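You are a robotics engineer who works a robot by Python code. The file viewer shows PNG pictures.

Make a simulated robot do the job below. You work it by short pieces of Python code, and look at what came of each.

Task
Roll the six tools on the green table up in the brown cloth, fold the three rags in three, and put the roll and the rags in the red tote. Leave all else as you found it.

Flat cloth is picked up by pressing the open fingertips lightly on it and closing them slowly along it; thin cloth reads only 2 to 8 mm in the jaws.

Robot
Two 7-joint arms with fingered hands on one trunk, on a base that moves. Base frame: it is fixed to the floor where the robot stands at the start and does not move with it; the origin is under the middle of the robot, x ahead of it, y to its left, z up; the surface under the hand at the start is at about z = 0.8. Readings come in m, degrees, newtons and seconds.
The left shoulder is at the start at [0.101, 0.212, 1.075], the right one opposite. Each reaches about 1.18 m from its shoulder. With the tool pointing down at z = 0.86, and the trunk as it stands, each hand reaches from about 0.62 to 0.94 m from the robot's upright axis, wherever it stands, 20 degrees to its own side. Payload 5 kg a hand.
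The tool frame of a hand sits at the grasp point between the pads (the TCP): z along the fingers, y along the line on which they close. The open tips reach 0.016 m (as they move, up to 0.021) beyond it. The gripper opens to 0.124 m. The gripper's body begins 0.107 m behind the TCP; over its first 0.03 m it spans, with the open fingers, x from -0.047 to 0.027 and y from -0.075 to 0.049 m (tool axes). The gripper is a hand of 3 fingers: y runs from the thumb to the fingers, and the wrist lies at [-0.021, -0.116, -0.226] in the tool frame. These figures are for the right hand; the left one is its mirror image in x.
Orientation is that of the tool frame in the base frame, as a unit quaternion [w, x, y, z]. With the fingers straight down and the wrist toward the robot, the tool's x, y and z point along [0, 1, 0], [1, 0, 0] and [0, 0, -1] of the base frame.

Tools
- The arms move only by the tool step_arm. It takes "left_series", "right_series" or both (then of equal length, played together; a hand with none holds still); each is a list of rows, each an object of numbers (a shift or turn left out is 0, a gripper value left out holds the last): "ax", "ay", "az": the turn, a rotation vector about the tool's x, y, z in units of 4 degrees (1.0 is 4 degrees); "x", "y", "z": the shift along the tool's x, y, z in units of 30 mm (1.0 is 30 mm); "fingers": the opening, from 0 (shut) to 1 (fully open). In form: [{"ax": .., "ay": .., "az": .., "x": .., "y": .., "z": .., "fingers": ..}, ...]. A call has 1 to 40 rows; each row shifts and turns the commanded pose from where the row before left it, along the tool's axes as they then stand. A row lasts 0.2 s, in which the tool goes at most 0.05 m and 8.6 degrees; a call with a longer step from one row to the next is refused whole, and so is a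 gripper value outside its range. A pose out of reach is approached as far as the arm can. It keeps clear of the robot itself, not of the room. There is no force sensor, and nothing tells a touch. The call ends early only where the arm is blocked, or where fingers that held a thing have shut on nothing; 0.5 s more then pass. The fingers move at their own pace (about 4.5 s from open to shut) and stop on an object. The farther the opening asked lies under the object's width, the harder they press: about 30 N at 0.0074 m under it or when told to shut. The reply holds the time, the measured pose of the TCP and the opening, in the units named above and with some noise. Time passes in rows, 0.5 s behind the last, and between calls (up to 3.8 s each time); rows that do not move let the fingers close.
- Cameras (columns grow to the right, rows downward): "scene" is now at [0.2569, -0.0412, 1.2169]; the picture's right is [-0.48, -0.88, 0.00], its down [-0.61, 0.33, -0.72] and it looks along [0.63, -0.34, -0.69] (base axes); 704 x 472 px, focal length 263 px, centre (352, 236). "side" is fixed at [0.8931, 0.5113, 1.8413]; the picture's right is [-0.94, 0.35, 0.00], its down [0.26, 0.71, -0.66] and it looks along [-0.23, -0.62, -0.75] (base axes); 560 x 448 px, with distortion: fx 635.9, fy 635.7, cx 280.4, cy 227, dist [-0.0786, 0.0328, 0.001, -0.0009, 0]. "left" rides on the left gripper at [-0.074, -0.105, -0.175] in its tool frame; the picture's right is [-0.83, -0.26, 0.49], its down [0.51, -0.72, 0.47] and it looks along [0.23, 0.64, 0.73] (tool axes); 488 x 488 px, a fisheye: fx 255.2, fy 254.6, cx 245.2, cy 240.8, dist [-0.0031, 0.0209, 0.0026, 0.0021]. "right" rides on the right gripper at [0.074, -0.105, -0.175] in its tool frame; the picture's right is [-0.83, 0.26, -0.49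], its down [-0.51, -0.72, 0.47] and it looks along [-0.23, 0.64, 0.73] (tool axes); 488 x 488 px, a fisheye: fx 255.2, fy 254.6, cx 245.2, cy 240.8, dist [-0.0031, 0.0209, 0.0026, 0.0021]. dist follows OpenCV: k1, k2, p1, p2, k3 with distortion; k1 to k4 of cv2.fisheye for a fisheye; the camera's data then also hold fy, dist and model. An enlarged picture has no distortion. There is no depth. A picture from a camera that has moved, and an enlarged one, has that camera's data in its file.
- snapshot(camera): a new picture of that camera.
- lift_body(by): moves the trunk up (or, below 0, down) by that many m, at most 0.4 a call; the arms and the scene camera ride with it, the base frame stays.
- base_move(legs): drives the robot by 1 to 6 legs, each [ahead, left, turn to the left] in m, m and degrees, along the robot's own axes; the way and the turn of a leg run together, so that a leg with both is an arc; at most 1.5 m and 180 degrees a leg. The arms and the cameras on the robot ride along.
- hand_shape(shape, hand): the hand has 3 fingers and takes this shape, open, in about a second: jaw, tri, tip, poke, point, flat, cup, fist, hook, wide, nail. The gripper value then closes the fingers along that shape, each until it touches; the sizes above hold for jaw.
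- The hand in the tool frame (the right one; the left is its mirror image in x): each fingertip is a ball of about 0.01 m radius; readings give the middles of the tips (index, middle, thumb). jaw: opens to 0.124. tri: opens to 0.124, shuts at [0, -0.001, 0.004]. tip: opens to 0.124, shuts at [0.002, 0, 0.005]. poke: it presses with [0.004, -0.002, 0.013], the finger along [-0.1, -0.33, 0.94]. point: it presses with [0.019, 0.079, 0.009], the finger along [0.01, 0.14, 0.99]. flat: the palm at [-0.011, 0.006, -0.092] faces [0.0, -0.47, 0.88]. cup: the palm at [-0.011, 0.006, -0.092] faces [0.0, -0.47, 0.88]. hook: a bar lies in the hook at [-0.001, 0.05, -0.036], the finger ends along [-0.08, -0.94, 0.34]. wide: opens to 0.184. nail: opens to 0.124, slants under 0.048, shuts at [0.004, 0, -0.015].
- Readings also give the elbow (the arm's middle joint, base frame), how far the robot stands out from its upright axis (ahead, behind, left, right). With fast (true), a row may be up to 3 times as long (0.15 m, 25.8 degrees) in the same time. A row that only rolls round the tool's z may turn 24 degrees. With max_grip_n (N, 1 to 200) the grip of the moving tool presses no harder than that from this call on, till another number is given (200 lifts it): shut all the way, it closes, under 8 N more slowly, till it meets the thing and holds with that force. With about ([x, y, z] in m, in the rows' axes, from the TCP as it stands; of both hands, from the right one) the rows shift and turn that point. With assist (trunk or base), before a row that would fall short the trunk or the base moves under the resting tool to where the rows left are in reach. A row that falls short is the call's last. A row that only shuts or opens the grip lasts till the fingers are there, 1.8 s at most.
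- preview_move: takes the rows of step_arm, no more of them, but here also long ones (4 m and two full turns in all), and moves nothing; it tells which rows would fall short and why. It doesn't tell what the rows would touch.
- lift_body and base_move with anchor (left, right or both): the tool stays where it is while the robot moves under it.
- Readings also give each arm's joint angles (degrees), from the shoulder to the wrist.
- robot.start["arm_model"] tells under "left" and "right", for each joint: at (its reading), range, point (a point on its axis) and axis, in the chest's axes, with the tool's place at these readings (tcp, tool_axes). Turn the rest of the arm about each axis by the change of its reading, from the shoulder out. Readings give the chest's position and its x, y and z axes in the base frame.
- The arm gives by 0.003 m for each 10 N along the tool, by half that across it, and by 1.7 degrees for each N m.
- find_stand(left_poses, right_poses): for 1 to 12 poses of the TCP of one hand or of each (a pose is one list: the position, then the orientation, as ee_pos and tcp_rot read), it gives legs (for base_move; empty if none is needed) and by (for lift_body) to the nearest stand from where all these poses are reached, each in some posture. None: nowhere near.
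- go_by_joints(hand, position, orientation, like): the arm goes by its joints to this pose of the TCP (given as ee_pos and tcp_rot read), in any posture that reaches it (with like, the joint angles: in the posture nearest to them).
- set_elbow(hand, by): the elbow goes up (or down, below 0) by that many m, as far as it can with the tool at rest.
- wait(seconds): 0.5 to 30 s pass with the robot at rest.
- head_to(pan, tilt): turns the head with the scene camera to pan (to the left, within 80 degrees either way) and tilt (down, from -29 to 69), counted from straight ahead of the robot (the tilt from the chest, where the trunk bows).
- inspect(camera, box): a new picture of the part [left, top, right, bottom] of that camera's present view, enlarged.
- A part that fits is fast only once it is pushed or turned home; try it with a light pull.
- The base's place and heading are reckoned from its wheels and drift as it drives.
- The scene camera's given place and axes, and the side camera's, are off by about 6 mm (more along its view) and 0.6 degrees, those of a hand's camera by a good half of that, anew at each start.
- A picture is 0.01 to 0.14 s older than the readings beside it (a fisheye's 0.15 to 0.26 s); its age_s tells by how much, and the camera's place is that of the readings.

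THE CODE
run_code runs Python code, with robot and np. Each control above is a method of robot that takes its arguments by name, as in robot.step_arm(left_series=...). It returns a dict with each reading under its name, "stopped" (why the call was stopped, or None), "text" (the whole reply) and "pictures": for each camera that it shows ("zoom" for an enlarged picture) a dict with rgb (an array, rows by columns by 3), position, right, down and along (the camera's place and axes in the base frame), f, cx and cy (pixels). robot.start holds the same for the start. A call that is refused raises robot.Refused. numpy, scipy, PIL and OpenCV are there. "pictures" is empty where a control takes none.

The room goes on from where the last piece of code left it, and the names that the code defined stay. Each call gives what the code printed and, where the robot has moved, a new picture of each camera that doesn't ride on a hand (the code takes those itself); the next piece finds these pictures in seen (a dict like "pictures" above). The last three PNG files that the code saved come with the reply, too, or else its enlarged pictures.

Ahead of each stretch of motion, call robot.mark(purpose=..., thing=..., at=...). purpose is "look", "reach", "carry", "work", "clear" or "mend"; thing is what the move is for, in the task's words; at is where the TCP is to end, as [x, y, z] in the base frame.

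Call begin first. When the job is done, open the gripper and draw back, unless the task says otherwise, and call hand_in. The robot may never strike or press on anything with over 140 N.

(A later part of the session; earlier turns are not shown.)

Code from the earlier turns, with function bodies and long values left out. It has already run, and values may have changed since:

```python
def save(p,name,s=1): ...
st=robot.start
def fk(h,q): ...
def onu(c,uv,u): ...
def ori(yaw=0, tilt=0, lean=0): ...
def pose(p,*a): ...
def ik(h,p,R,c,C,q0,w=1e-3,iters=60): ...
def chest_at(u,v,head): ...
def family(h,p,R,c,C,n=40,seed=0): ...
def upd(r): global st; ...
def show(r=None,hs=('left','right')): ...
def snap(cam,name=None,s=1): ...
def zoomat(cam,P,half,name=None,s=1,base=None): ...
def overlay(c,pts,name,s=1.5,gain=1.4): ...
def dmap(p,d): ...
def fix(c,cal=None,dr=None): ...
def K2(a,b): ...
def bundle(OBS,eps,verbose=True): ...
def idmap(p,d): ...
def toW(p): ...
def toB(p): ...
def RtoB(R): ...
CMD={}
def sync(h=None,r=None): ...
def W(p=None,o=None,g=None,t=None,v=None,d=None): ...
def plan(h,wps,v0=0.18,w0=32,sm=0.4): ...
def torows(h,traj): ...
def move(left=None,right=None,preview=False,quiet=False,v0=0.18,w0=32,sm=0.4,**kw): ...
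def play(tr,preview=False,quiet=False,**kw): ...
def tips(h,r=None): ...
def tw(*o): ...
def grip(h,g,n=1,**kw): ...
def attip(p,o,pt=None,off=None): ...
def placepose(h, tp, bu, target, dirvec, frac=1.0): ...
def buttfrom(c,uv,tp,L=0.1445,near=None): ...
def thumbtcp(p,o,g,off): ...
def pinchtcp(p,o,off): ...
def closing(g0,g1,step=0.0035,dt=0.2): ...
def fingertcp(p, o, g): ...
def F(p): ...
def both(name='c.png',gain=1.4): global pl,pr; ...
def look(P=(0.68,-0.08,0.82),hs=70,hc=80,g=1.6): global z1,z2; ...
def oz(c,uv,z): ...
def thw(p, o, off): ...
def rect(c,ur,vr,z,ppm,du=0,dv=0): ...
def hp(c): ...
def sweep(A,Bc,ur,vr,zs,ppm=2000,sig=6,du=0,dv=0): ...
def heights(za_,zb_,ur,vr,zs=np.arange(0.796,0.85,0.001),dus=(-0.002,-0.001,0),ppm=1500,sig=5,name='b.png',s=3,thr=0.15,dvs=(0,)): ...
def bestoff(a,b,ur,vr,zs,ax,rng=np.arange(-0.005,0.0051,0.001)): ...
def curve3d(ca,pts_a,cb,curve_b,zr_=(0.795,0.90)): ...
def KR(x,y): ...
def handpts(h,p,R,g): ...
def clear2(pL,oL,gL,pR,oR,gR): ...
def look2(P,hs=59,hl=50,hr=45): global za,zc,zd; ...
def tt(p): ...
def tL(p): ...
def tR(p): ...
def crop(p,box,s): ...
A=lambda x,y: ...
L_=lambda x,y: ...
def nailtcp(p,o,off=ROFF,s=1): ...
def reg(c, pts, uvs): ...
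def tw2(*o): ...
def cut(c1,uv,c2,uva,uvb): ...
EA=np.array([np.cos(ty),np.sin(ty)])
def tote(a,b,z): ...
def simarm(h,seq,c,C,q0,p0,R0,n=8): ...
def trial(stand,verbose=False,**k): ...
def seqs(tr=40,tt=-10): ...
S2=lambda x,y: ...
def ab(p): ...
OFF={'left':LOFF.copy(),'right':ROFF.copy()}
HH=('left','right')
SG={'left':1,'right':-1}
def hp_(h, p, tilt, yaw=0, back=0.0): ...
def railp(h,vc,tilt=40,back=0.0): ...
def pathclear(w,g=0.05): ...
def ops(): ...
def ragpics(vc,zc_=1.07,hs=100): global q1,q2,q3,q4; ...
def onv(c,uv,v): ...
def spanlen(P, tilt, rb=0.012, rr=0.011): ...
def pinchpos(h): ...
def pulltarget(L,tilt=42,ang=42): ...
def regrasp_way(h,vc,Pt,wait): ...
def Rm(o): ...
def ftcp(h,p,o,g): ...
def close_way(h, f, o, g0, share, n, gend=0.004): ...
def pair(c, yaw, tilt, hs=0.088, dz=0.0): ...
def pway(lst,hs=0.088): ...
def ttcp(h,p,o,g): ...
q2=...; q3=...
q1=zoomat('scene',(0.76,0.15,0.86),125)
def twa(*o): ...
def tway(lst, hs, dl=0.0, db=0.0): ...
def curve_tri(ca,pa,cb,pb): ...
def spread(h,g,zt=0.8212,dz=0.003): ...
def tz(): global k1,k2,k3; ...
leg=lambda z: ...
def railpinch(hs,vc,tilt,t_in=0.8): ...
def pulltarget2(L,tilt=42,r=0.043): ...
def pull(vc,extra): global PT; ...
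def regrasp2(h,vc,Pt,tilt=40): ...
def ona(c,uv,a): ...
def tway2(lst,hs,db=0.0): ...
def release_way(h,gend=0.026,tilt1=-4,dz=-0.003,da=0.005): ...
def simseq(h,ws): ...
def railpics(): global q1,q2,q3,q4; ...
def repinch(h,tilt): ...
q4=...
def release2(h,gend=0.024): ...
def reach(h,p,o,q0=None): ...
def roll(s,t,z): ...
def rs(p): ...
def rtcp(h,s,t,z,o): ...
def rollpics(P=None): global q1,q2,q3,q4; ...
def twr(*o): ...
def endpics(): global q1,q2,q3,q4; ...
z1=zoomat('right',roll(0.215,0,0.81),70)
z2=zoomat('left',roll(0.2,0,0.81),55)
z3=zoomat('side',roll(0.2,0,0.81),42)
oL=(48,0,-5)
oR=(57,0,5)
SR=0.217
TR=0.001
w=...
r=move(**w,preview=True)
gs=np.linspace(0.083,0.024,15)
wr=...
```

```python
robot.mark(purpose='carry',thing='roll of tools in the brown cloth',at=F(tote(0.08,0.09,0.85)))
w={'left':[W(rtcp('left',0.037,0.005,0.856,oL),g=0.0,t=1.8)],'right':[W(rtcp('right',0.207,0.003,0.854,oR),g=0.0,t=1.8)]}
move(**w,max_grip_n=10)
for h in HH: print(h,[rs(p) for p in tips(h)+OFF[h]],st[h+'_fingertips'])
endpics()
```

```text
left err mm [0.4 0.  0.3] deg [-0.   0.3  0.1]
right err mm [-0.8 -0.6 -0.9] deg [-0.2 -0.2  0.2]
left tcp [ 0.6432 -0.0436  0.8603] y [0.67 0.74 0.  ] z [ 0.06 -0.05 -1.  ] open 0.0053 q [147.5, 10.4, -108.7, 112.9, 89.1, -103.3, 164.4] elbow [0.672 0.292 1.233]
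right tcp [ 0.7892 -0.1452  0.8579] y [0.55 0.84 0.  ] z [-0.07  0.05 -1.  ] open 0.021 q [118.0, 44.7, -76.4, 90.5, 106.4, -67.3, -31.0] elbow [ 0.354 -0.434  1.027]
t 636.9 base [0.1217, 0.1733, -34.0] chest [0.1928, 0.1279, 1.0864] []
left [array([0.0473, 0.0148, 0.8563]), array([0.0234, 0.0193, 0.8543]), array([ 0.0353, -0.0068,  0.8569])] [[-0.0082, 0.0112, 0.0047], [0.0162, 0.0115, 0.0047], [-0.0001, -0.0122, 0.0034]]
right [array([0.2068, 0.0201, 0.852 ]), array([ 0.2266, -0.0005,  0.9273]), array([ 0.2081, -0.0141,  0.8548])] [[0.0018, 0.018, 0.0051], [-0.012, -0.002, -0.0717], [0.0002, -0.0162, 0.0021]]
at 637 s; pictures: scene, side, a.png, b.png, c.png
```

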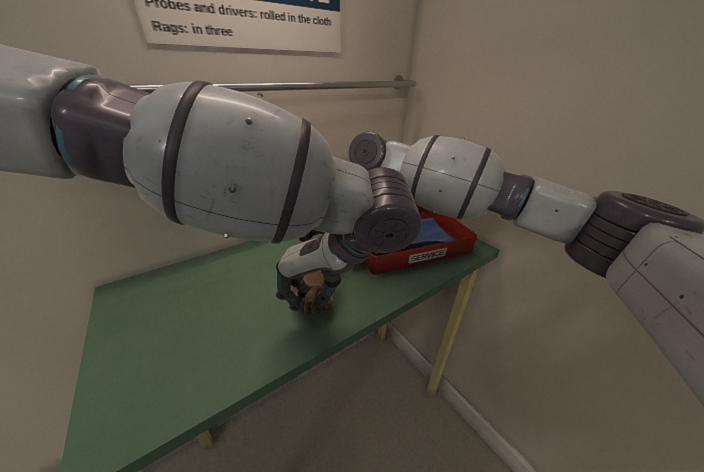

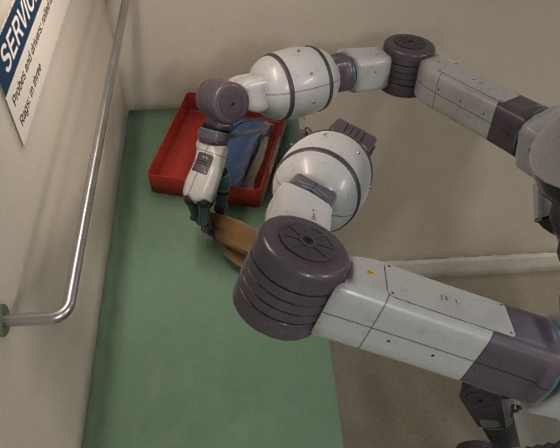

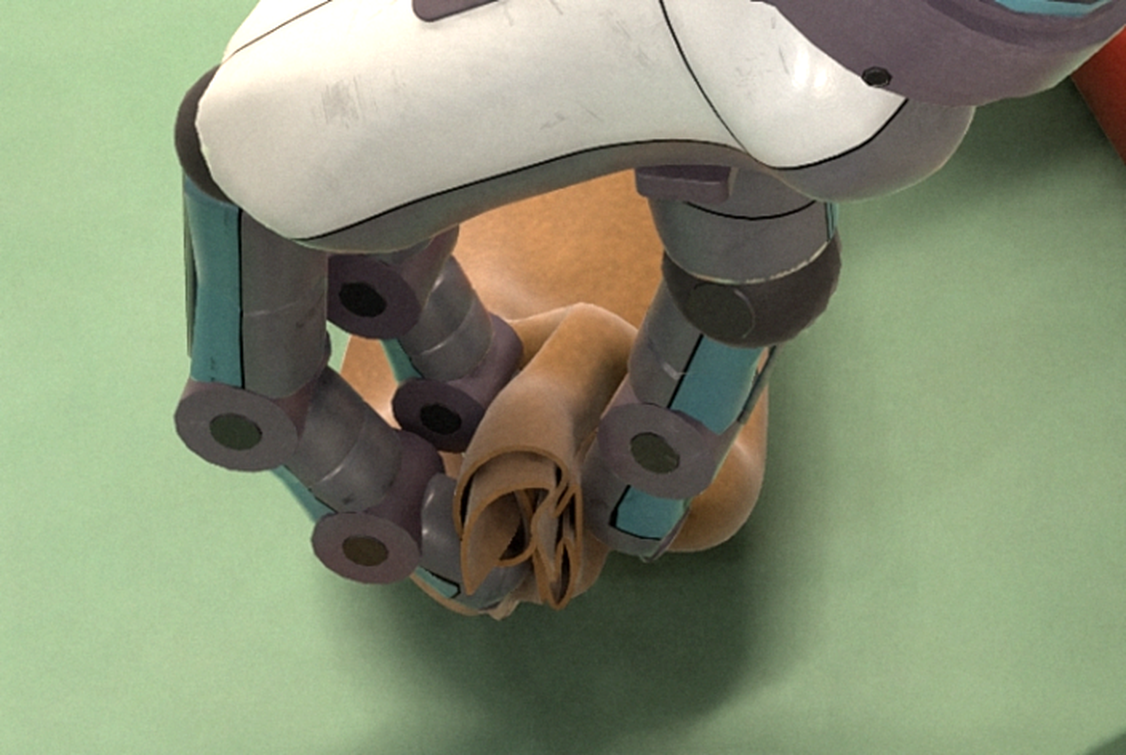

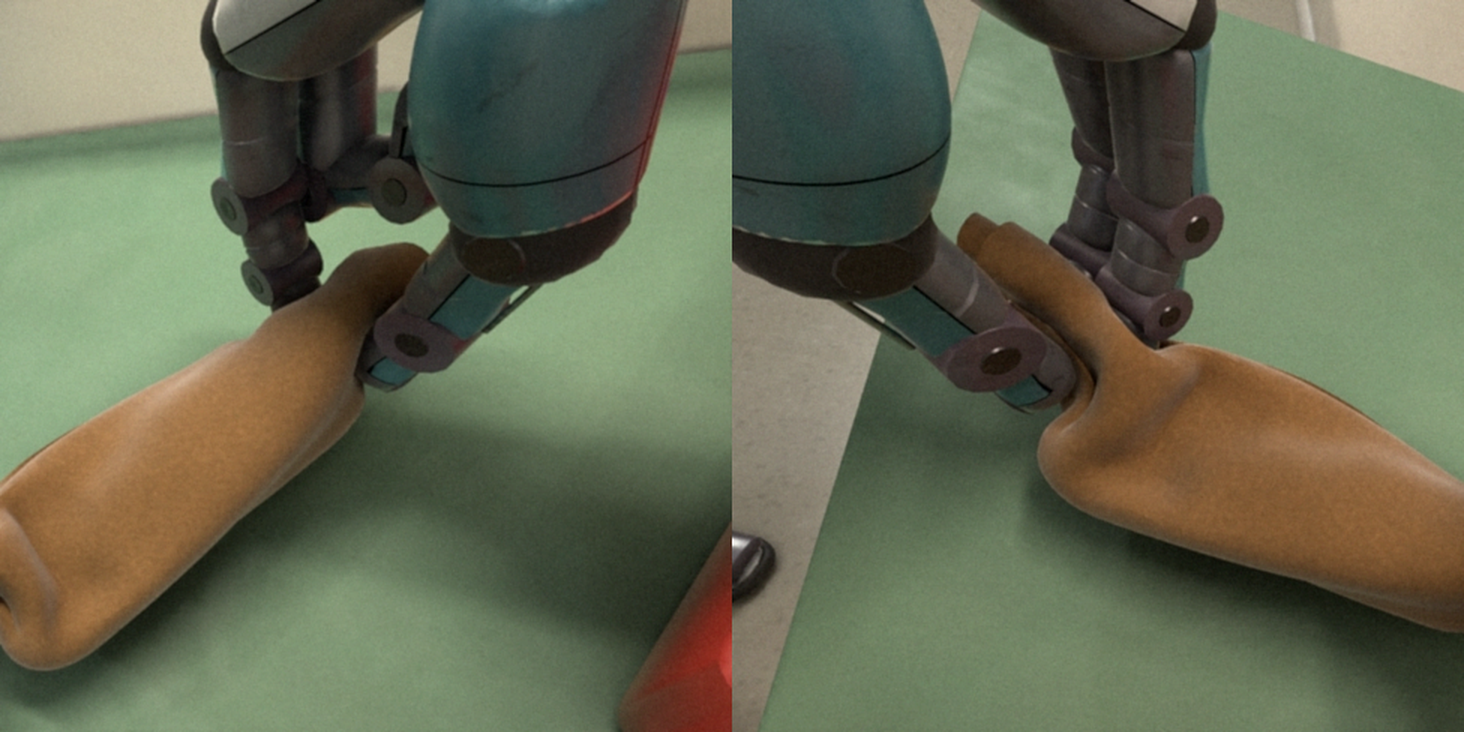

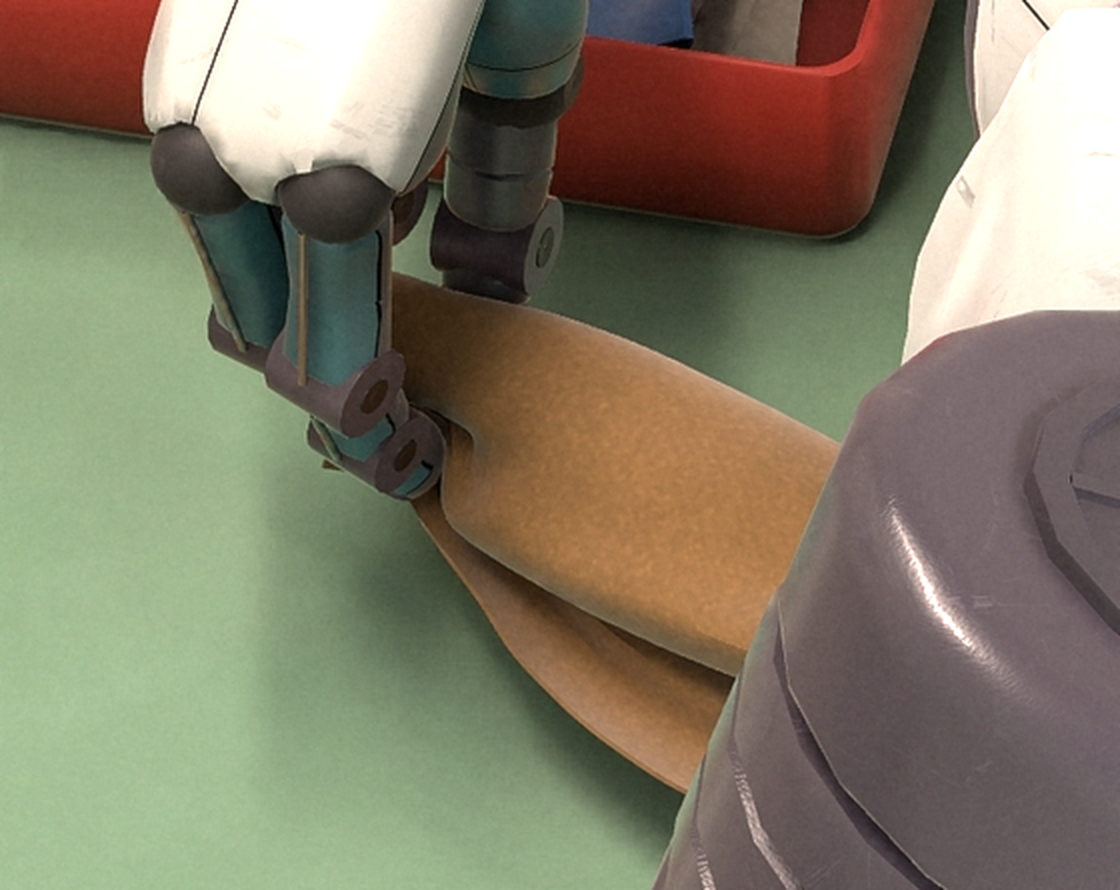

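```python
def rpair(c,yaw,tilt,skew,half=0.085,ln=(-5,5)):
    e=np.array([-np.sin(np.radians(yaw)),np.cos(np.radians(yaw)),0]); out={}
    for h,l,sk in (('left',ln[0],skew),('right',ln[1],-0.7)):
        o=(yaw+sk,tilt,l); p=np.array(c)+SG[h]*half*e
        out[h]=(p-Rm(o)@np.array([0.002 if h=='right' else 0,0,0.004])-OFF[h],o)
    return out
def rway(lst,**k):
    w={h:[] for h in HH}
    for c,yaw,tilt,skew,t in lst:
        P=rpair(c,yaw,tilt,skew,**k)
        for h in HH: w[h].append(W(P[h][0],P[h][1],t=t))
    return w
c0=roll(0.122,0.004,0.855); c1=tote(0.076,-0.002,0.925); lst=[(c0+[0.005,-0.005,0.045],56,0,-9.5,0.9)]
for s in np.linspace(0,1,7)[1:]:
    c=c0+(c1-c0)*(0.08+0.92*s**1.25); c[2]=0.925 if s<0.2 else 0.93 if s<1 else 0.925
    lst.append((c,56-71.3*s,8*s,-9.5+4.5*s,0.65))
w=rway(lst); w2=rway([(tote(0.081,-0.002,0.838),-15.3,18,-5,1.5)])
wall={h:w[h]+w2[h] for h in HH}
print(pathclear(wall,0.02)); r=move(**wall,preview=True)
for h in HH: simseq(h,wall[h])
print([ (round(float(np.linalg.norm(a['p']+OFF['left']-b['p']-OFF['right'])),4)) for a,b in zip(wall['left'],wall['right'])], np.linalg.norm(toW(CMD['left'][0])+OFF['left']-toW(CMD['right'][0])-OFF['right']))
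```

```text
0.024
34 rows; every row is in reach
left fingertips at the last pose, as now bent (base frame): [[0.746, -0.602, 0.842], [0.761, -0.583, 0.841], [0.733, -0.582, 0.836]]
right fingertips at the last pose, as now bent (base frame): [[0.666, -0.75, 0.844], [0.619, -0.744, 0.908], [0.636, -0.733, 0.836]]
left 0 [ 150.   11. -106.  112.   91. -105.  161.] el [0.664 0.302 1.256] wr [ 0.539 -0.103  1.127] [ 0.     8.042 -0.103]
left 1 [ 152.   10. -106.  107.   85. -102.  146.] el [0.658 0.289 1.267] wr [ 0.557 -0.126  1.149] [ 0.    10.534 -0.126]
left 2 [ 152.    9. -107.  103.   79.  -97.  134.] el [0.657 0.282 1.265] wr [ 0.58  -0.139  1.151] [ 0.    13.648 -0.139]
left 3 [ 150.    7. -107.   97.   73.  -89.  121.] el [0.657 0.268 1.256] wr [ 0.611 -0.159  1.148] [ 0.    18.606 -0.159]
left 4 [ 148.    5. -108.   89.   69.  -80.  108.] el [0.658 0.246 1.241] wr [ 0.651 -0.186  1.145] [ 0.    19.847 -0.186]
left 5 [ 145.    1. -107.   78.   67.  -70.   94.] el [0.655 0.215 1.218] wr [ 0.698 -0.22   1.142] [ 0.    21.929 -0.22 ]
left 6 [ 141.   -5. -106.   62.   69.  -60.   76.] el [0.645 0.167 1.182] wr [ 0.751 -0.261  1.134] [ 0.    18.253 -0.261]
left 7 [ 137.   -4. -114.   69.   49.  -55.   95.] el [0.654 0.169 1.145] wr [ 0.724 -0.25   1.018] [ 0.    18.432 -0.259]
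right 0 [121.  44. -75.  89. 108. -70. -29.] el [ 0.358 -0.433  1.048] wr [ 0.762 -0.269  1.128] [ 0.    44.883 -0.434]
right 1 [123.  49. -75.  88. 106. -68. -23.] el [ 0.325 -0.453  1.06 ] wr [ 0.742 -0.333  1.15 ] [ 0.    45.124 -0.453]
right 2 [123.  53. -75.  87. 102. -65. -15.] el [ 0.295 -0.468  1.064] wr [ 0.72  -0.379  1.152] [ 0.    46.837 -0.468]
right 3 [123.  56. -76.  86.  98. -61.  -8.] el [ 0.27  -0.478  1.066] wr [ 0.701 -0.421  1.149] [ 0.    46.571 -0.478]
right 4 [124.  59. -77.  84.  92. -58.   1.] el [ 0.252 -0.485  1.068] wr [ 0.687 -0.459  1.146] [ 0.    46.117 -0.485]
right 5 [124.  60. -78.  81.  85. -56.  10.] el [ 0.242 -0.488  1.071] wr [ 0.679 -0.493  1.143] [ 0.    45.513 -0.493]
right 6 [125.  60. -80.  78.  78. -54.  20.] el [ 0.242 -0.488  1.072] wr [ 0.679 -0.522  1.134] [ 0.    45.17  -0.522]
right 7 [116.  63. -81.  83.  66. -36.  29.] el [ 0.209 -0.495  1.033] wr [ 0.652 -0.514  1.019] [ 0.    46.263 -0.521]
[0.1727, 0.1727, 0.1727, 0.1727, 0.1727, 0.1727, 0.1727, 0.1728] 0.1726411413592162
at 637 s; pictures: scene, side
```

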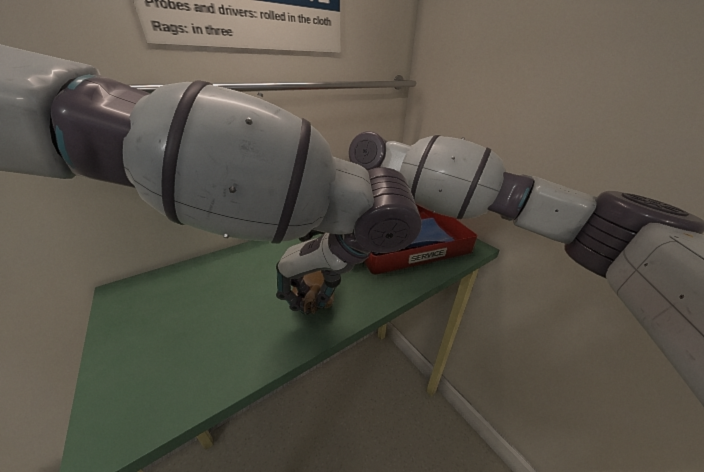

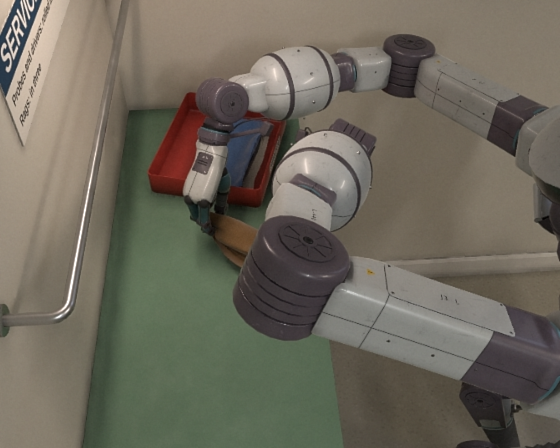

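```python
w0=rway([(c0+[0.006,-0.012,0.075],54,0,-9.3,1.3)])
move(**w0); print(ops())
endpics()
```

```text
left err mm [ 0.1 -0.1  0. ] deg [0.1 0.  0.1]
right err mm [-0.3 -0.  -0.4] deg [-0.   0.  -0.2]
left tcp [ 0.6514 -0.052   0.934 ] y [ 0.71  0.7  -0.  ] z [ 0.06 -0.06 -1.  ] open 0.0053 q [152.2, 11.9, -104.5, 111.4, 91.7, -105.5, 157.0] elbow [0.659 0.308 1.271]
right tcp [ 0.7931 -0.1605  0.9344] y [0.6 0.8 0. ] z [-0.07  0.05 -1.  ] open 0.021 q [123.0, 44.8, -74.4, 89.0, 107.8, -71.8, -26.5] elbow [ 0.354 -0.436  1.06 ]
t 639.1 base [0.1217, 0.1733, -34.0] chest [0.1928, 0.128, 1.0865] []
{'left': 0.0053, 'right': 0.021}
at 639 s; pictures: scene, side, a.png, b.png, c.png
```

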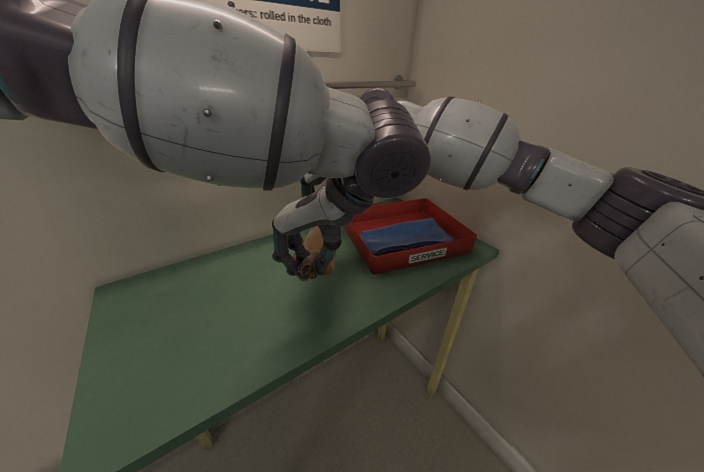

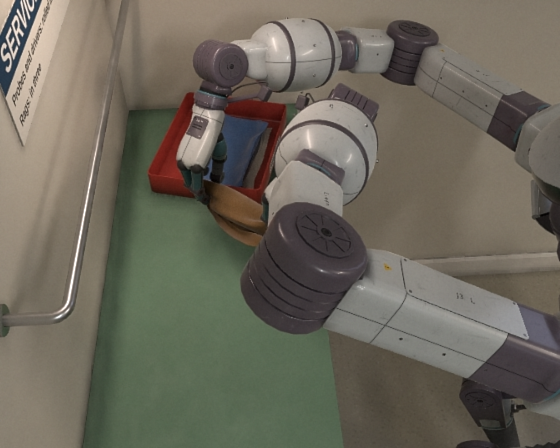

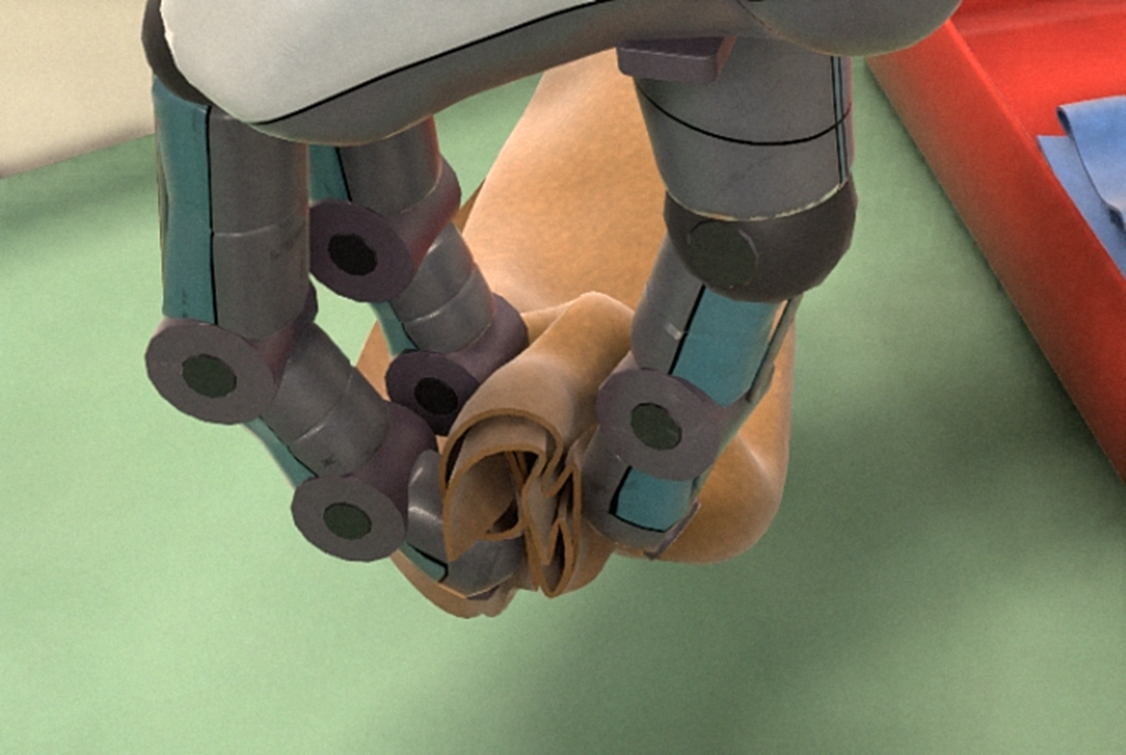

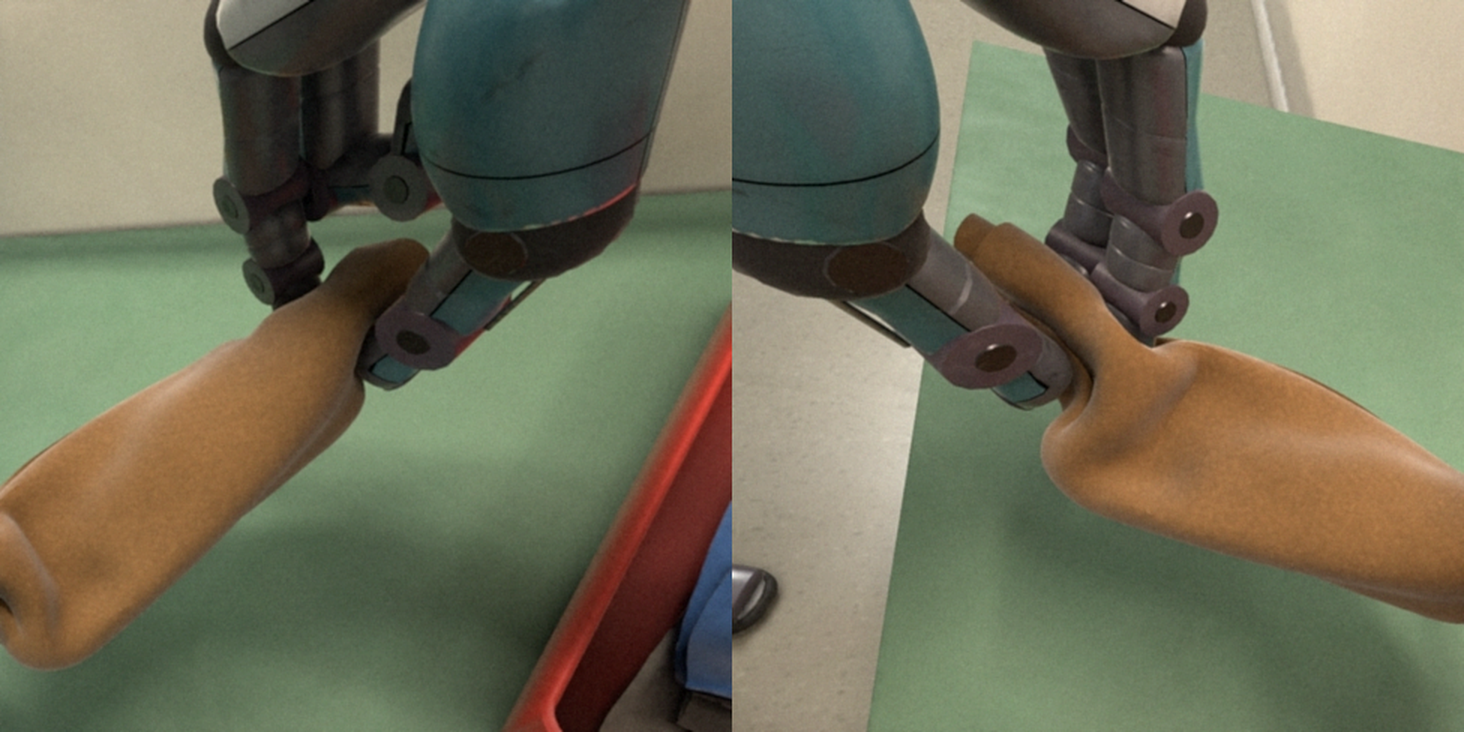

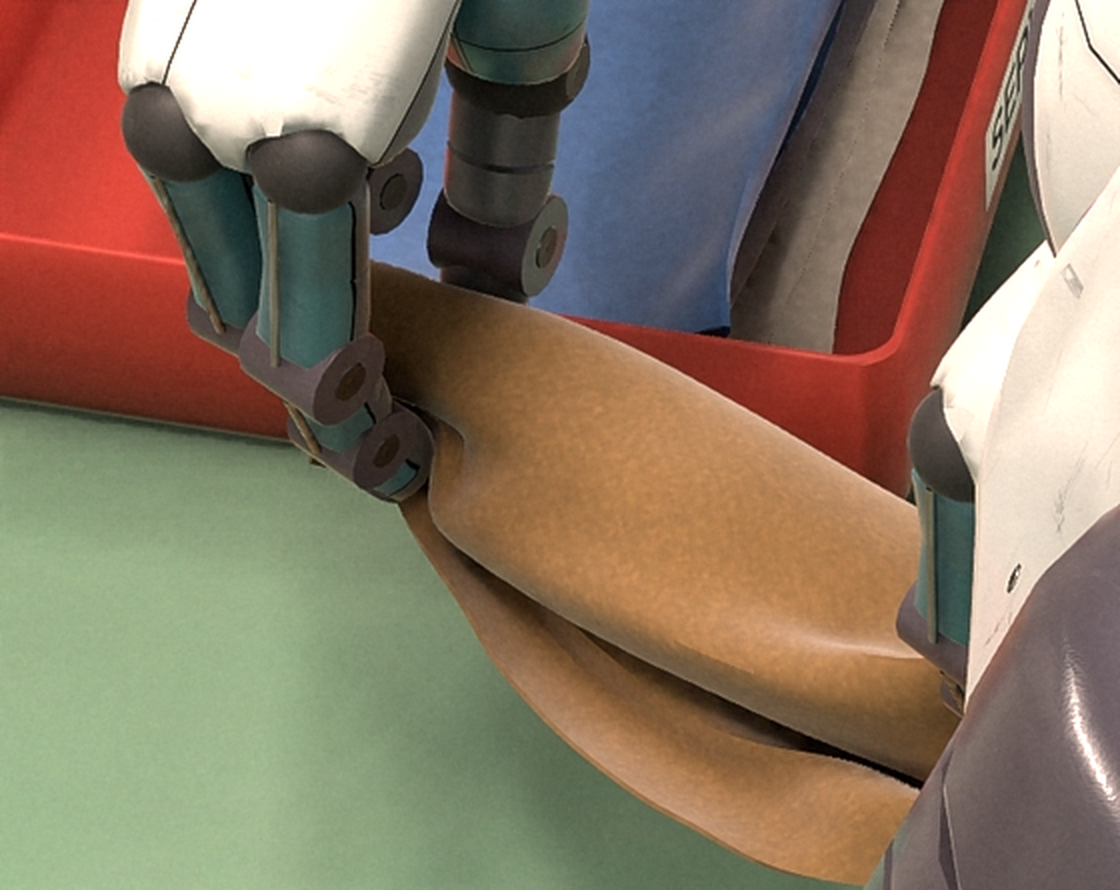

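```python
cs=c0+[0.006,-0.012,0.075]; c1=tote(0.072,-0.002,0.915); lst=[]
for s in np.linspace(0,1,7)[1:]:
    c=cs+(c1-cs)*s**1.15; c[2]=0.93 if s<0.8 else 0.926 if s<1 else 0.915
    lst.append((c,54-69.3*s,8*s,-9.3+4.3*s,0.7))
w=rway(lst); r=move(**w,preview=True)
if 'every row is in reach' in r['text']:
    move(**w); print(ops())
    def slotpics(z=0.86):
        global q1,q2,q3,q4
        P=tote(0.07,0,z)
        q1=zoomat('scene',P,55); save(np.clip(q1['rgb']*2.2,0,255).astype(np.uint8),'a.png',1.6)
        q2=zoomat('left',tote(0.07,-0.02,z),135); q3=zoomat('right',tote(0.07,0.02,z),135)
        save(np.clip(np.hstack([q2['rgb'],q3['rgb']])*1.7,0,255).astype(np.uint8),'b.png',1.5)
        q4=zoomat('side',P,70); save(np.clip(q4['rgb']*1.6,0,255).astype(np.uint8),'c.png',2)
    slotpics(0.88)
```

```text
23 rows; every row is in reach
left fingertips at the last pose, as now bent (base frame): [[0.738, -0.597, 0.917], [0.753, -0.579, 0.916], [0.724, -0.577, 0.915]]
right fingertips at the last pose, as now bent (base frame): [[0.659, -0.745, 0.917], [0.622, -0.745, 0.988], [0.629, -0.728, 0.915]]
left err mm [ 0.8 -0.1  0.9] deg [-0.3 -0.2  0.1]
right err mm [-0.3 -0.1 -1. ] deg [-0.1 -0.   0. ]
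left tcp [ 0.8708 -0.3491  0.9198] y [ 0.93 -0.34  0.14] z [ 0.1  -0.13 -0.99] open 0.0053 q [135.5, -3.4, -97.7, 63.0, 60.1, -64.5, 74.8] elbow [0.657 0.174 1.142]
right tcp [ 0.8265 -0.5225  0.9188] y [ 0.95 -0.27  0.14] z [ 0.16  0.04 -0.99] open 0.0189 q [123.5, 60.4, -79.0, 78.6, 77.1, -53.3, 20.4] elbow [ 0.237 -0.489  1.066]
t 644.3 base [0.1217, 0.1733, -34.0] chest [0.1928, 0.1278, 1.0864] []
{'left': 0.0053, 'right': 0.0189}
at 647 s; pictures: scene, side, a.png, b.png, c.png
```

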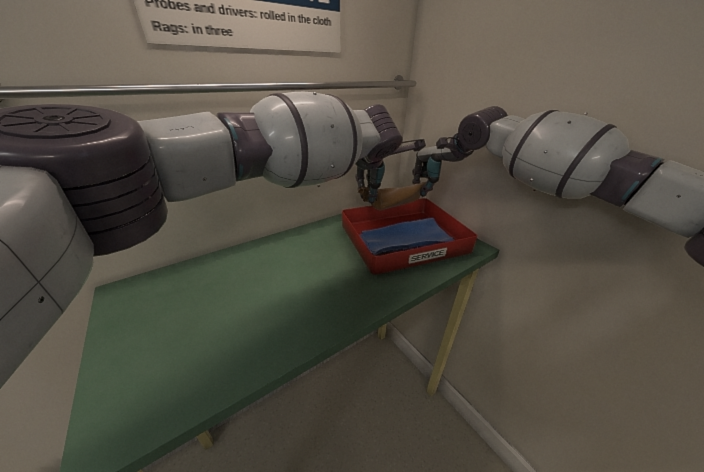

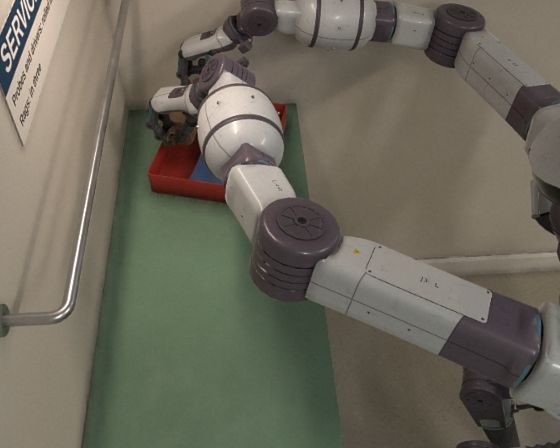

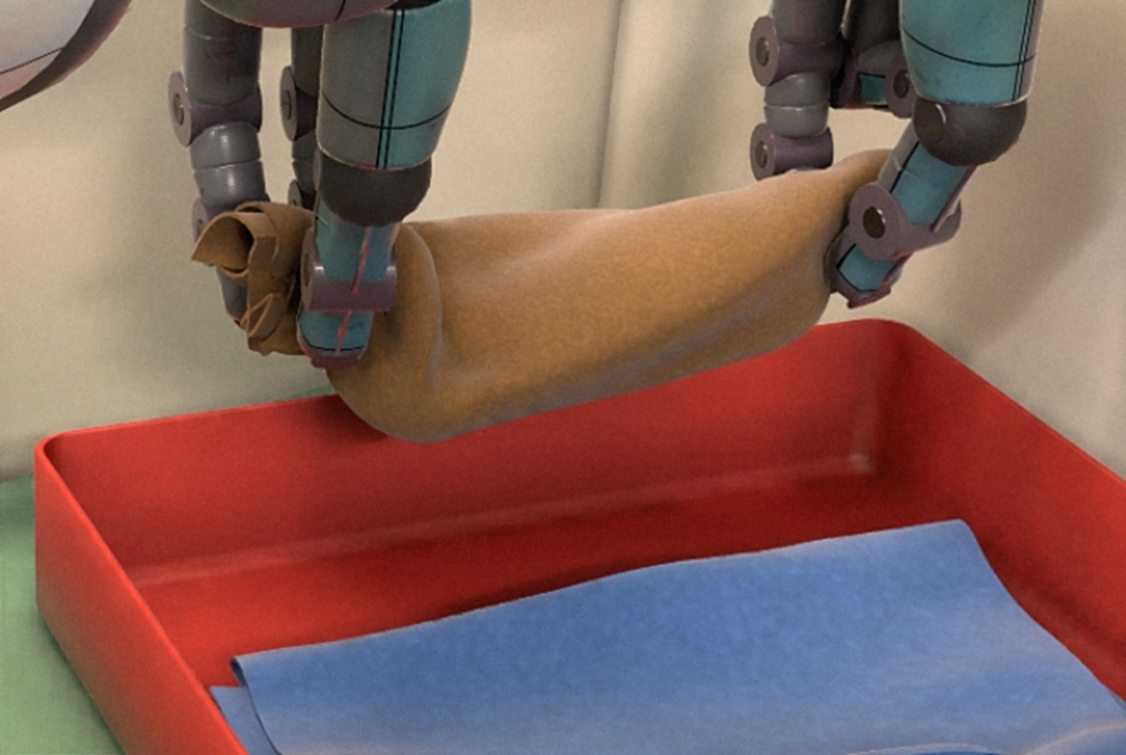

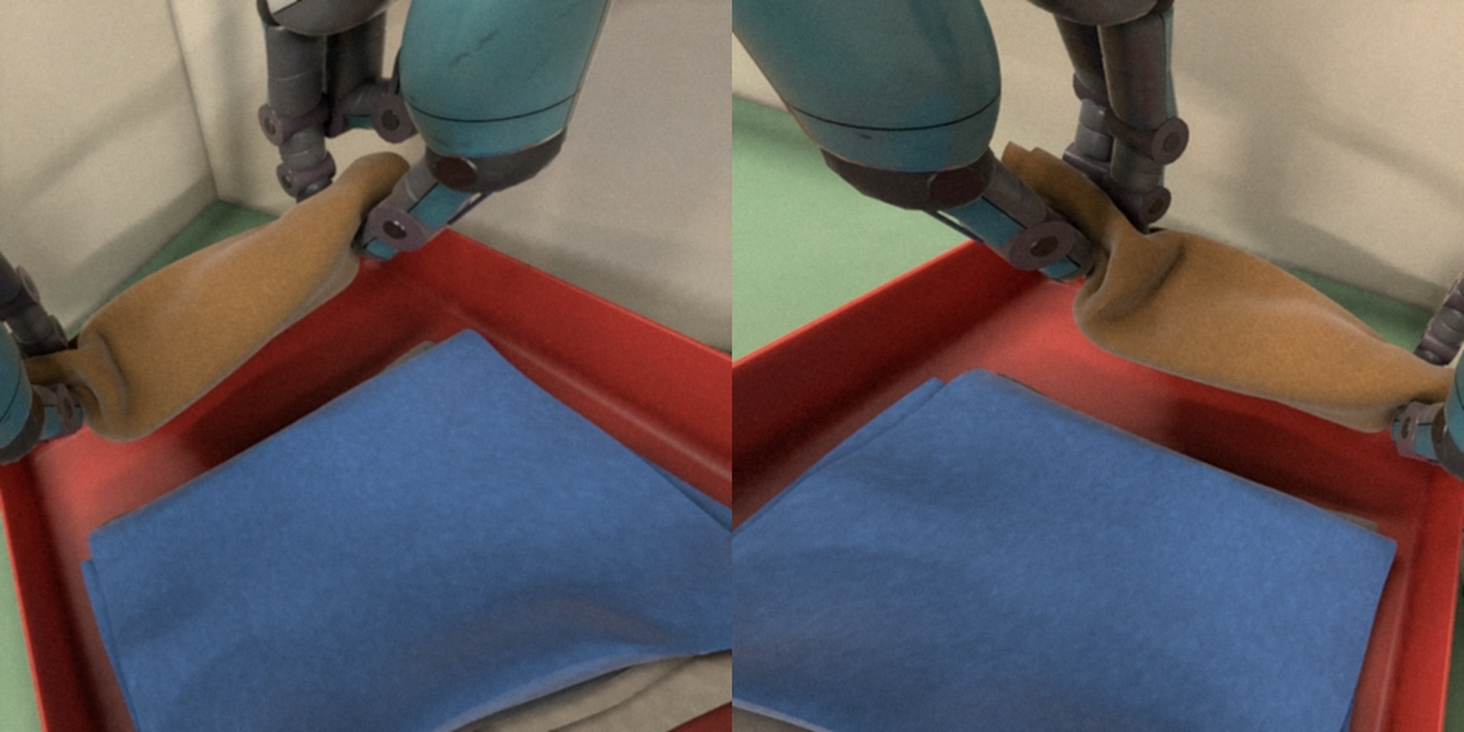

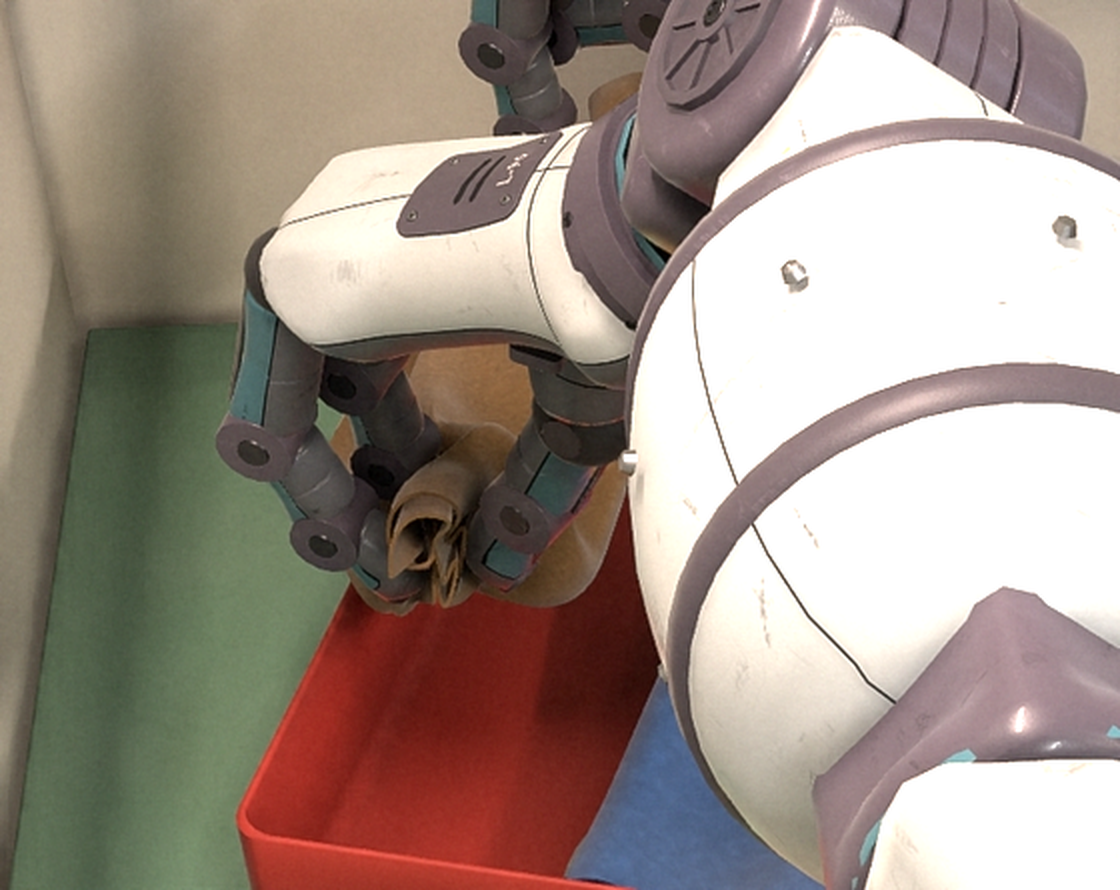

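```python
w=rway([(tote(0.083,-0.002,0.888),-15.3,12,-4,0.7),(tote(0.082,-0.002,0.860),-15.3,17,-3,0.7),(tote(0.078,-0.002,0.833),-15.3,20,-2,0.8)])
move(**w); print(ops())
for h in HH: print(h,[ab(p) for p in tips(h)+OFF[h]])
slotpics(0.83)
```

```text
left err mm [0.2 0.1 1.1] deg [ 0.1 -0.2  0.2]
right err mm [-0.8 -0.3 -0.6] deg [ 0.3 -0.1 -0.1]
left tcp [ 0.8752 -0.3502  0.8378] y [ 0.9  -0.28  0.34] z [ 0.3  -0.19 -0.94] open 0.0053 q [122.7, -1.9, -92.8, 69.2, 31.2, -68.1, 85.7] elbow [0.665 0.184 1.04 ]
right tcp [ 0.8311 -0.5241  0.837 ] y [ 0.91 -0.26  0.34] z [ 0.35 -0.01 -0.94] open 0.0189 q [114.5, 64.4, -80.8, 84.5, 63.6, -33.3, 31.2] elbow [ 0.201 -0.496  1.03 ]
t 650.8 base [0.1218, 0.1733, -34.0] chest [0.193, 0.1279, 1.0871] []
{'left': 0.0053, 'right': 0.0189}
left [array([0.0888, 0.075 , 0.8381]), array([0.0903, 0.0988, 0.836 ]), array([0.0673, 0.0826, 0.8314])]
right [array([ 0.0928, -0.0865,  0.8375]), array([ 0.0502, -0.1075,  0.9016]), array([ 0.0603, -0.09  ,  0.8279])]
at 651 s; pictures: scene, side, a.png, b.png, c.png
```

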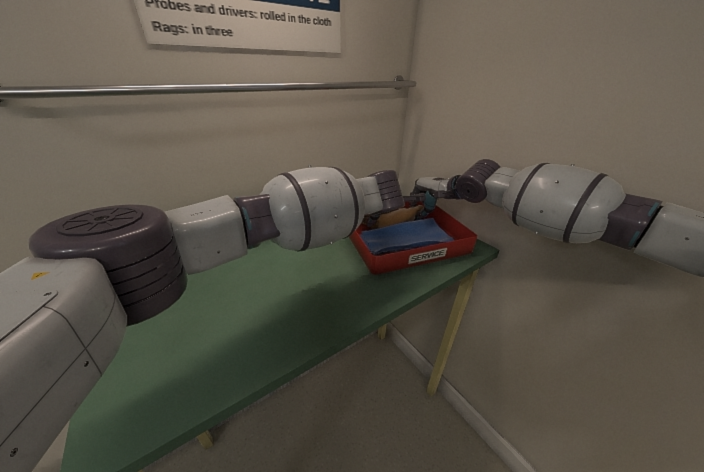

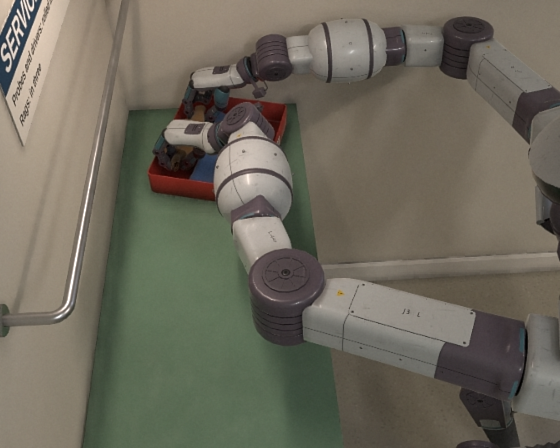

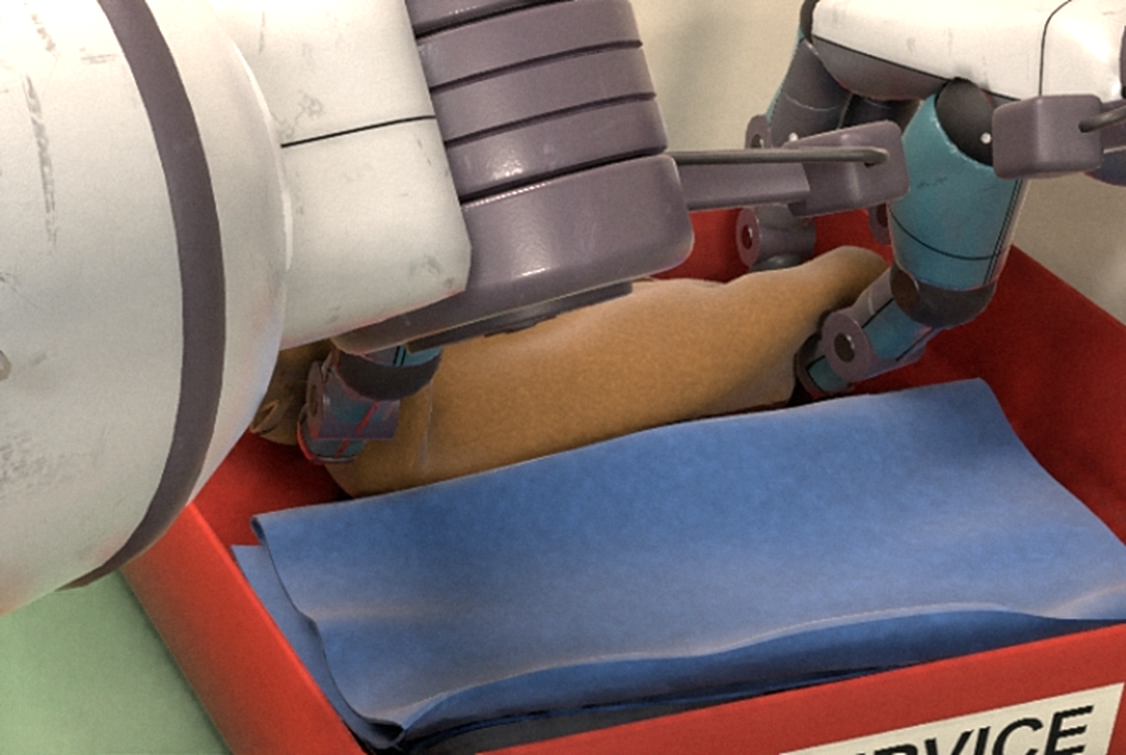

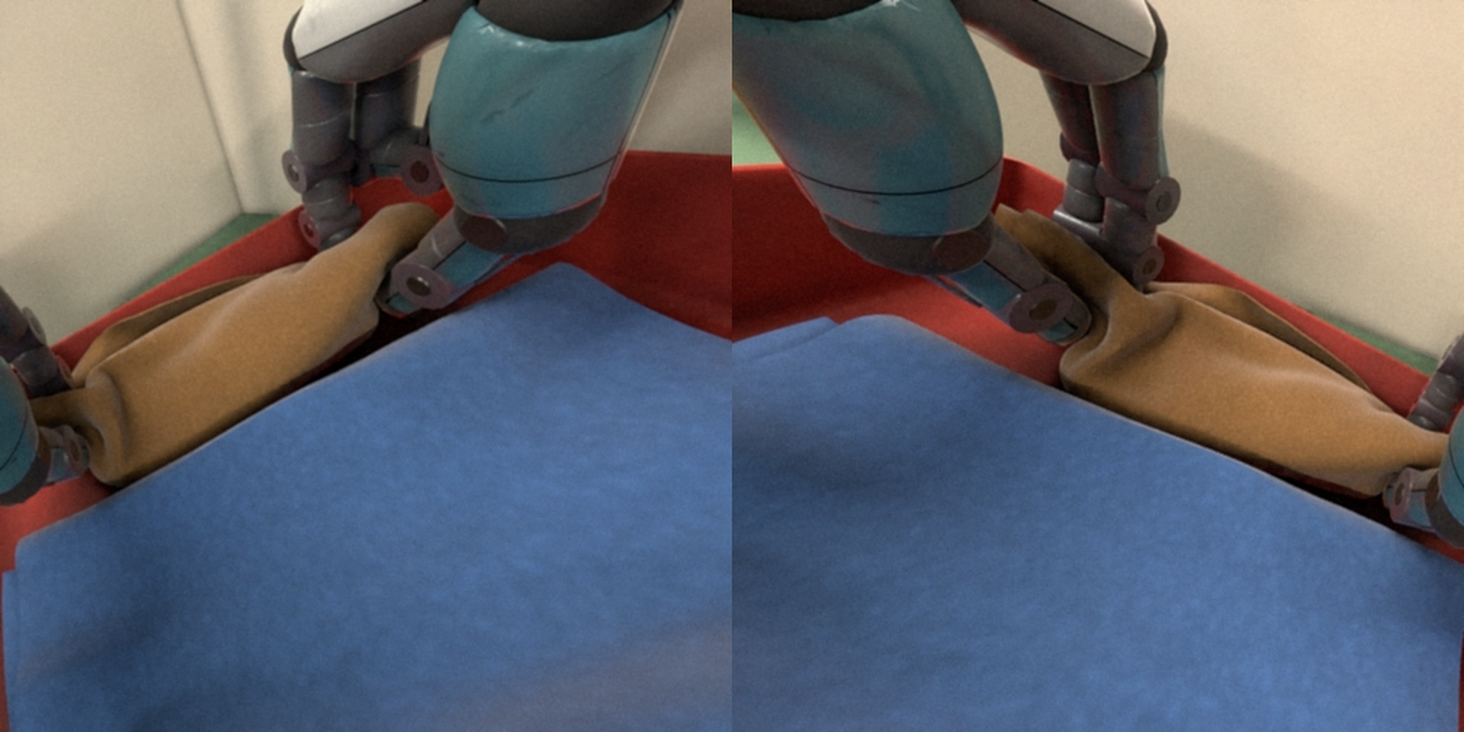

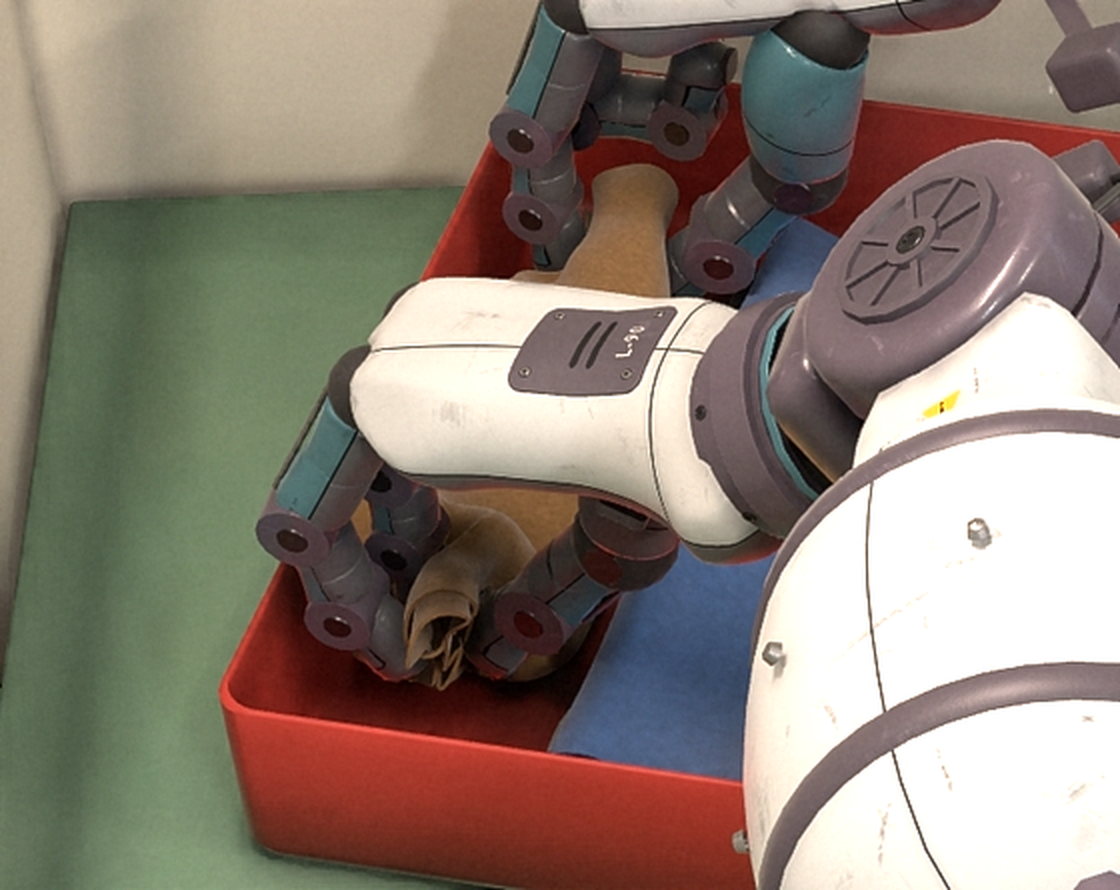

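```python
Y0={'left':0.0115,'right':0.0175}; Y1={'left':0.0235,'right':0.0275}; GC={'left':(0.012,0.027),'right':(0.034,0.048)}
P=rpair(tote(0.078,0.002,0.831),-15.3,20,-2,half=0.0895); w={}
for h in HH:
    p,o=P[h]; f=p+Rm(o)@np.array([0,Y0[h],0.005]); w[h]=[W(p,o,t=0.7)]
    for s in np.linspace(0,1,6)[1:]:
        o2=(o[0],20-7*s,o[2]); y=Y0[h]+(Y1[h]-Y0[h])*s
        w[h].append(W(f+np.r_[EA*0.0,0.008*s*s]-Rm(o2)@np.array([0,y,0.005]),o2,g=GC[h][0]+(GC[h][1]-GC[h][0])*s,t=0.25))
    w[h].append(W(t=0.5))
robot.mark(purpose='clear',thing='roll of tools in the brown cloth',at=F(w['left'][-2]['p']))
move(**w,sm=0.2); print(ops())
for h in HH: print(h,[ab(p) for p in tips(h)+OFF[h]])
slotpics(0.83)
```

```text
left err mm [ 0.6 -0.5  1.2] deg [-0.2 -0.1  0.1]
right err mm [-0.8 -0.2 -0.8] deg [-0.   0.4 -0. ]
left tcp [ 0.8668 -0.3392  0.8428] y [ 0.93 -0.29  0.23] z [ 0.19 -0.15 -0.97] open 0.0276 q [122.9, -1.3, -89.8, 68.7, 38.6, -70.0, 80.4] elbow [0.667 0.188 1.044]
right tcp [ 0.8215 -0.5218  0.8428] y [ 0.94 -0.27  0.23] z [ 0.24  0.03 -0.97] open 0.0473 q [116.8, 63.3, -80.8, 82.6, 71.3, -41.0, 25.4] elbow [ 0.211 -0.494  1.038]
t 653.7 base [0.1217, 0.1733, -34.0] chest [0.1927, 0.1281, 1.087] []
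{'left': 0.0276, 'right': 0.0473}
left [array([0.0892, 0.0829, 0.844 ]), array([0.0903, 0.1052, 0.8421]), array([0.0432, 0.0923, 0.8351])]
right [array([ 0.1003, -0.0884,  0.8445]), array([ 0.0494, -0.1082,  0.8947]), array([ 0.0348, -0.0899,  0.8302])]
at 654 s; pictures: scene, side, a.png, b.png, c.png
```

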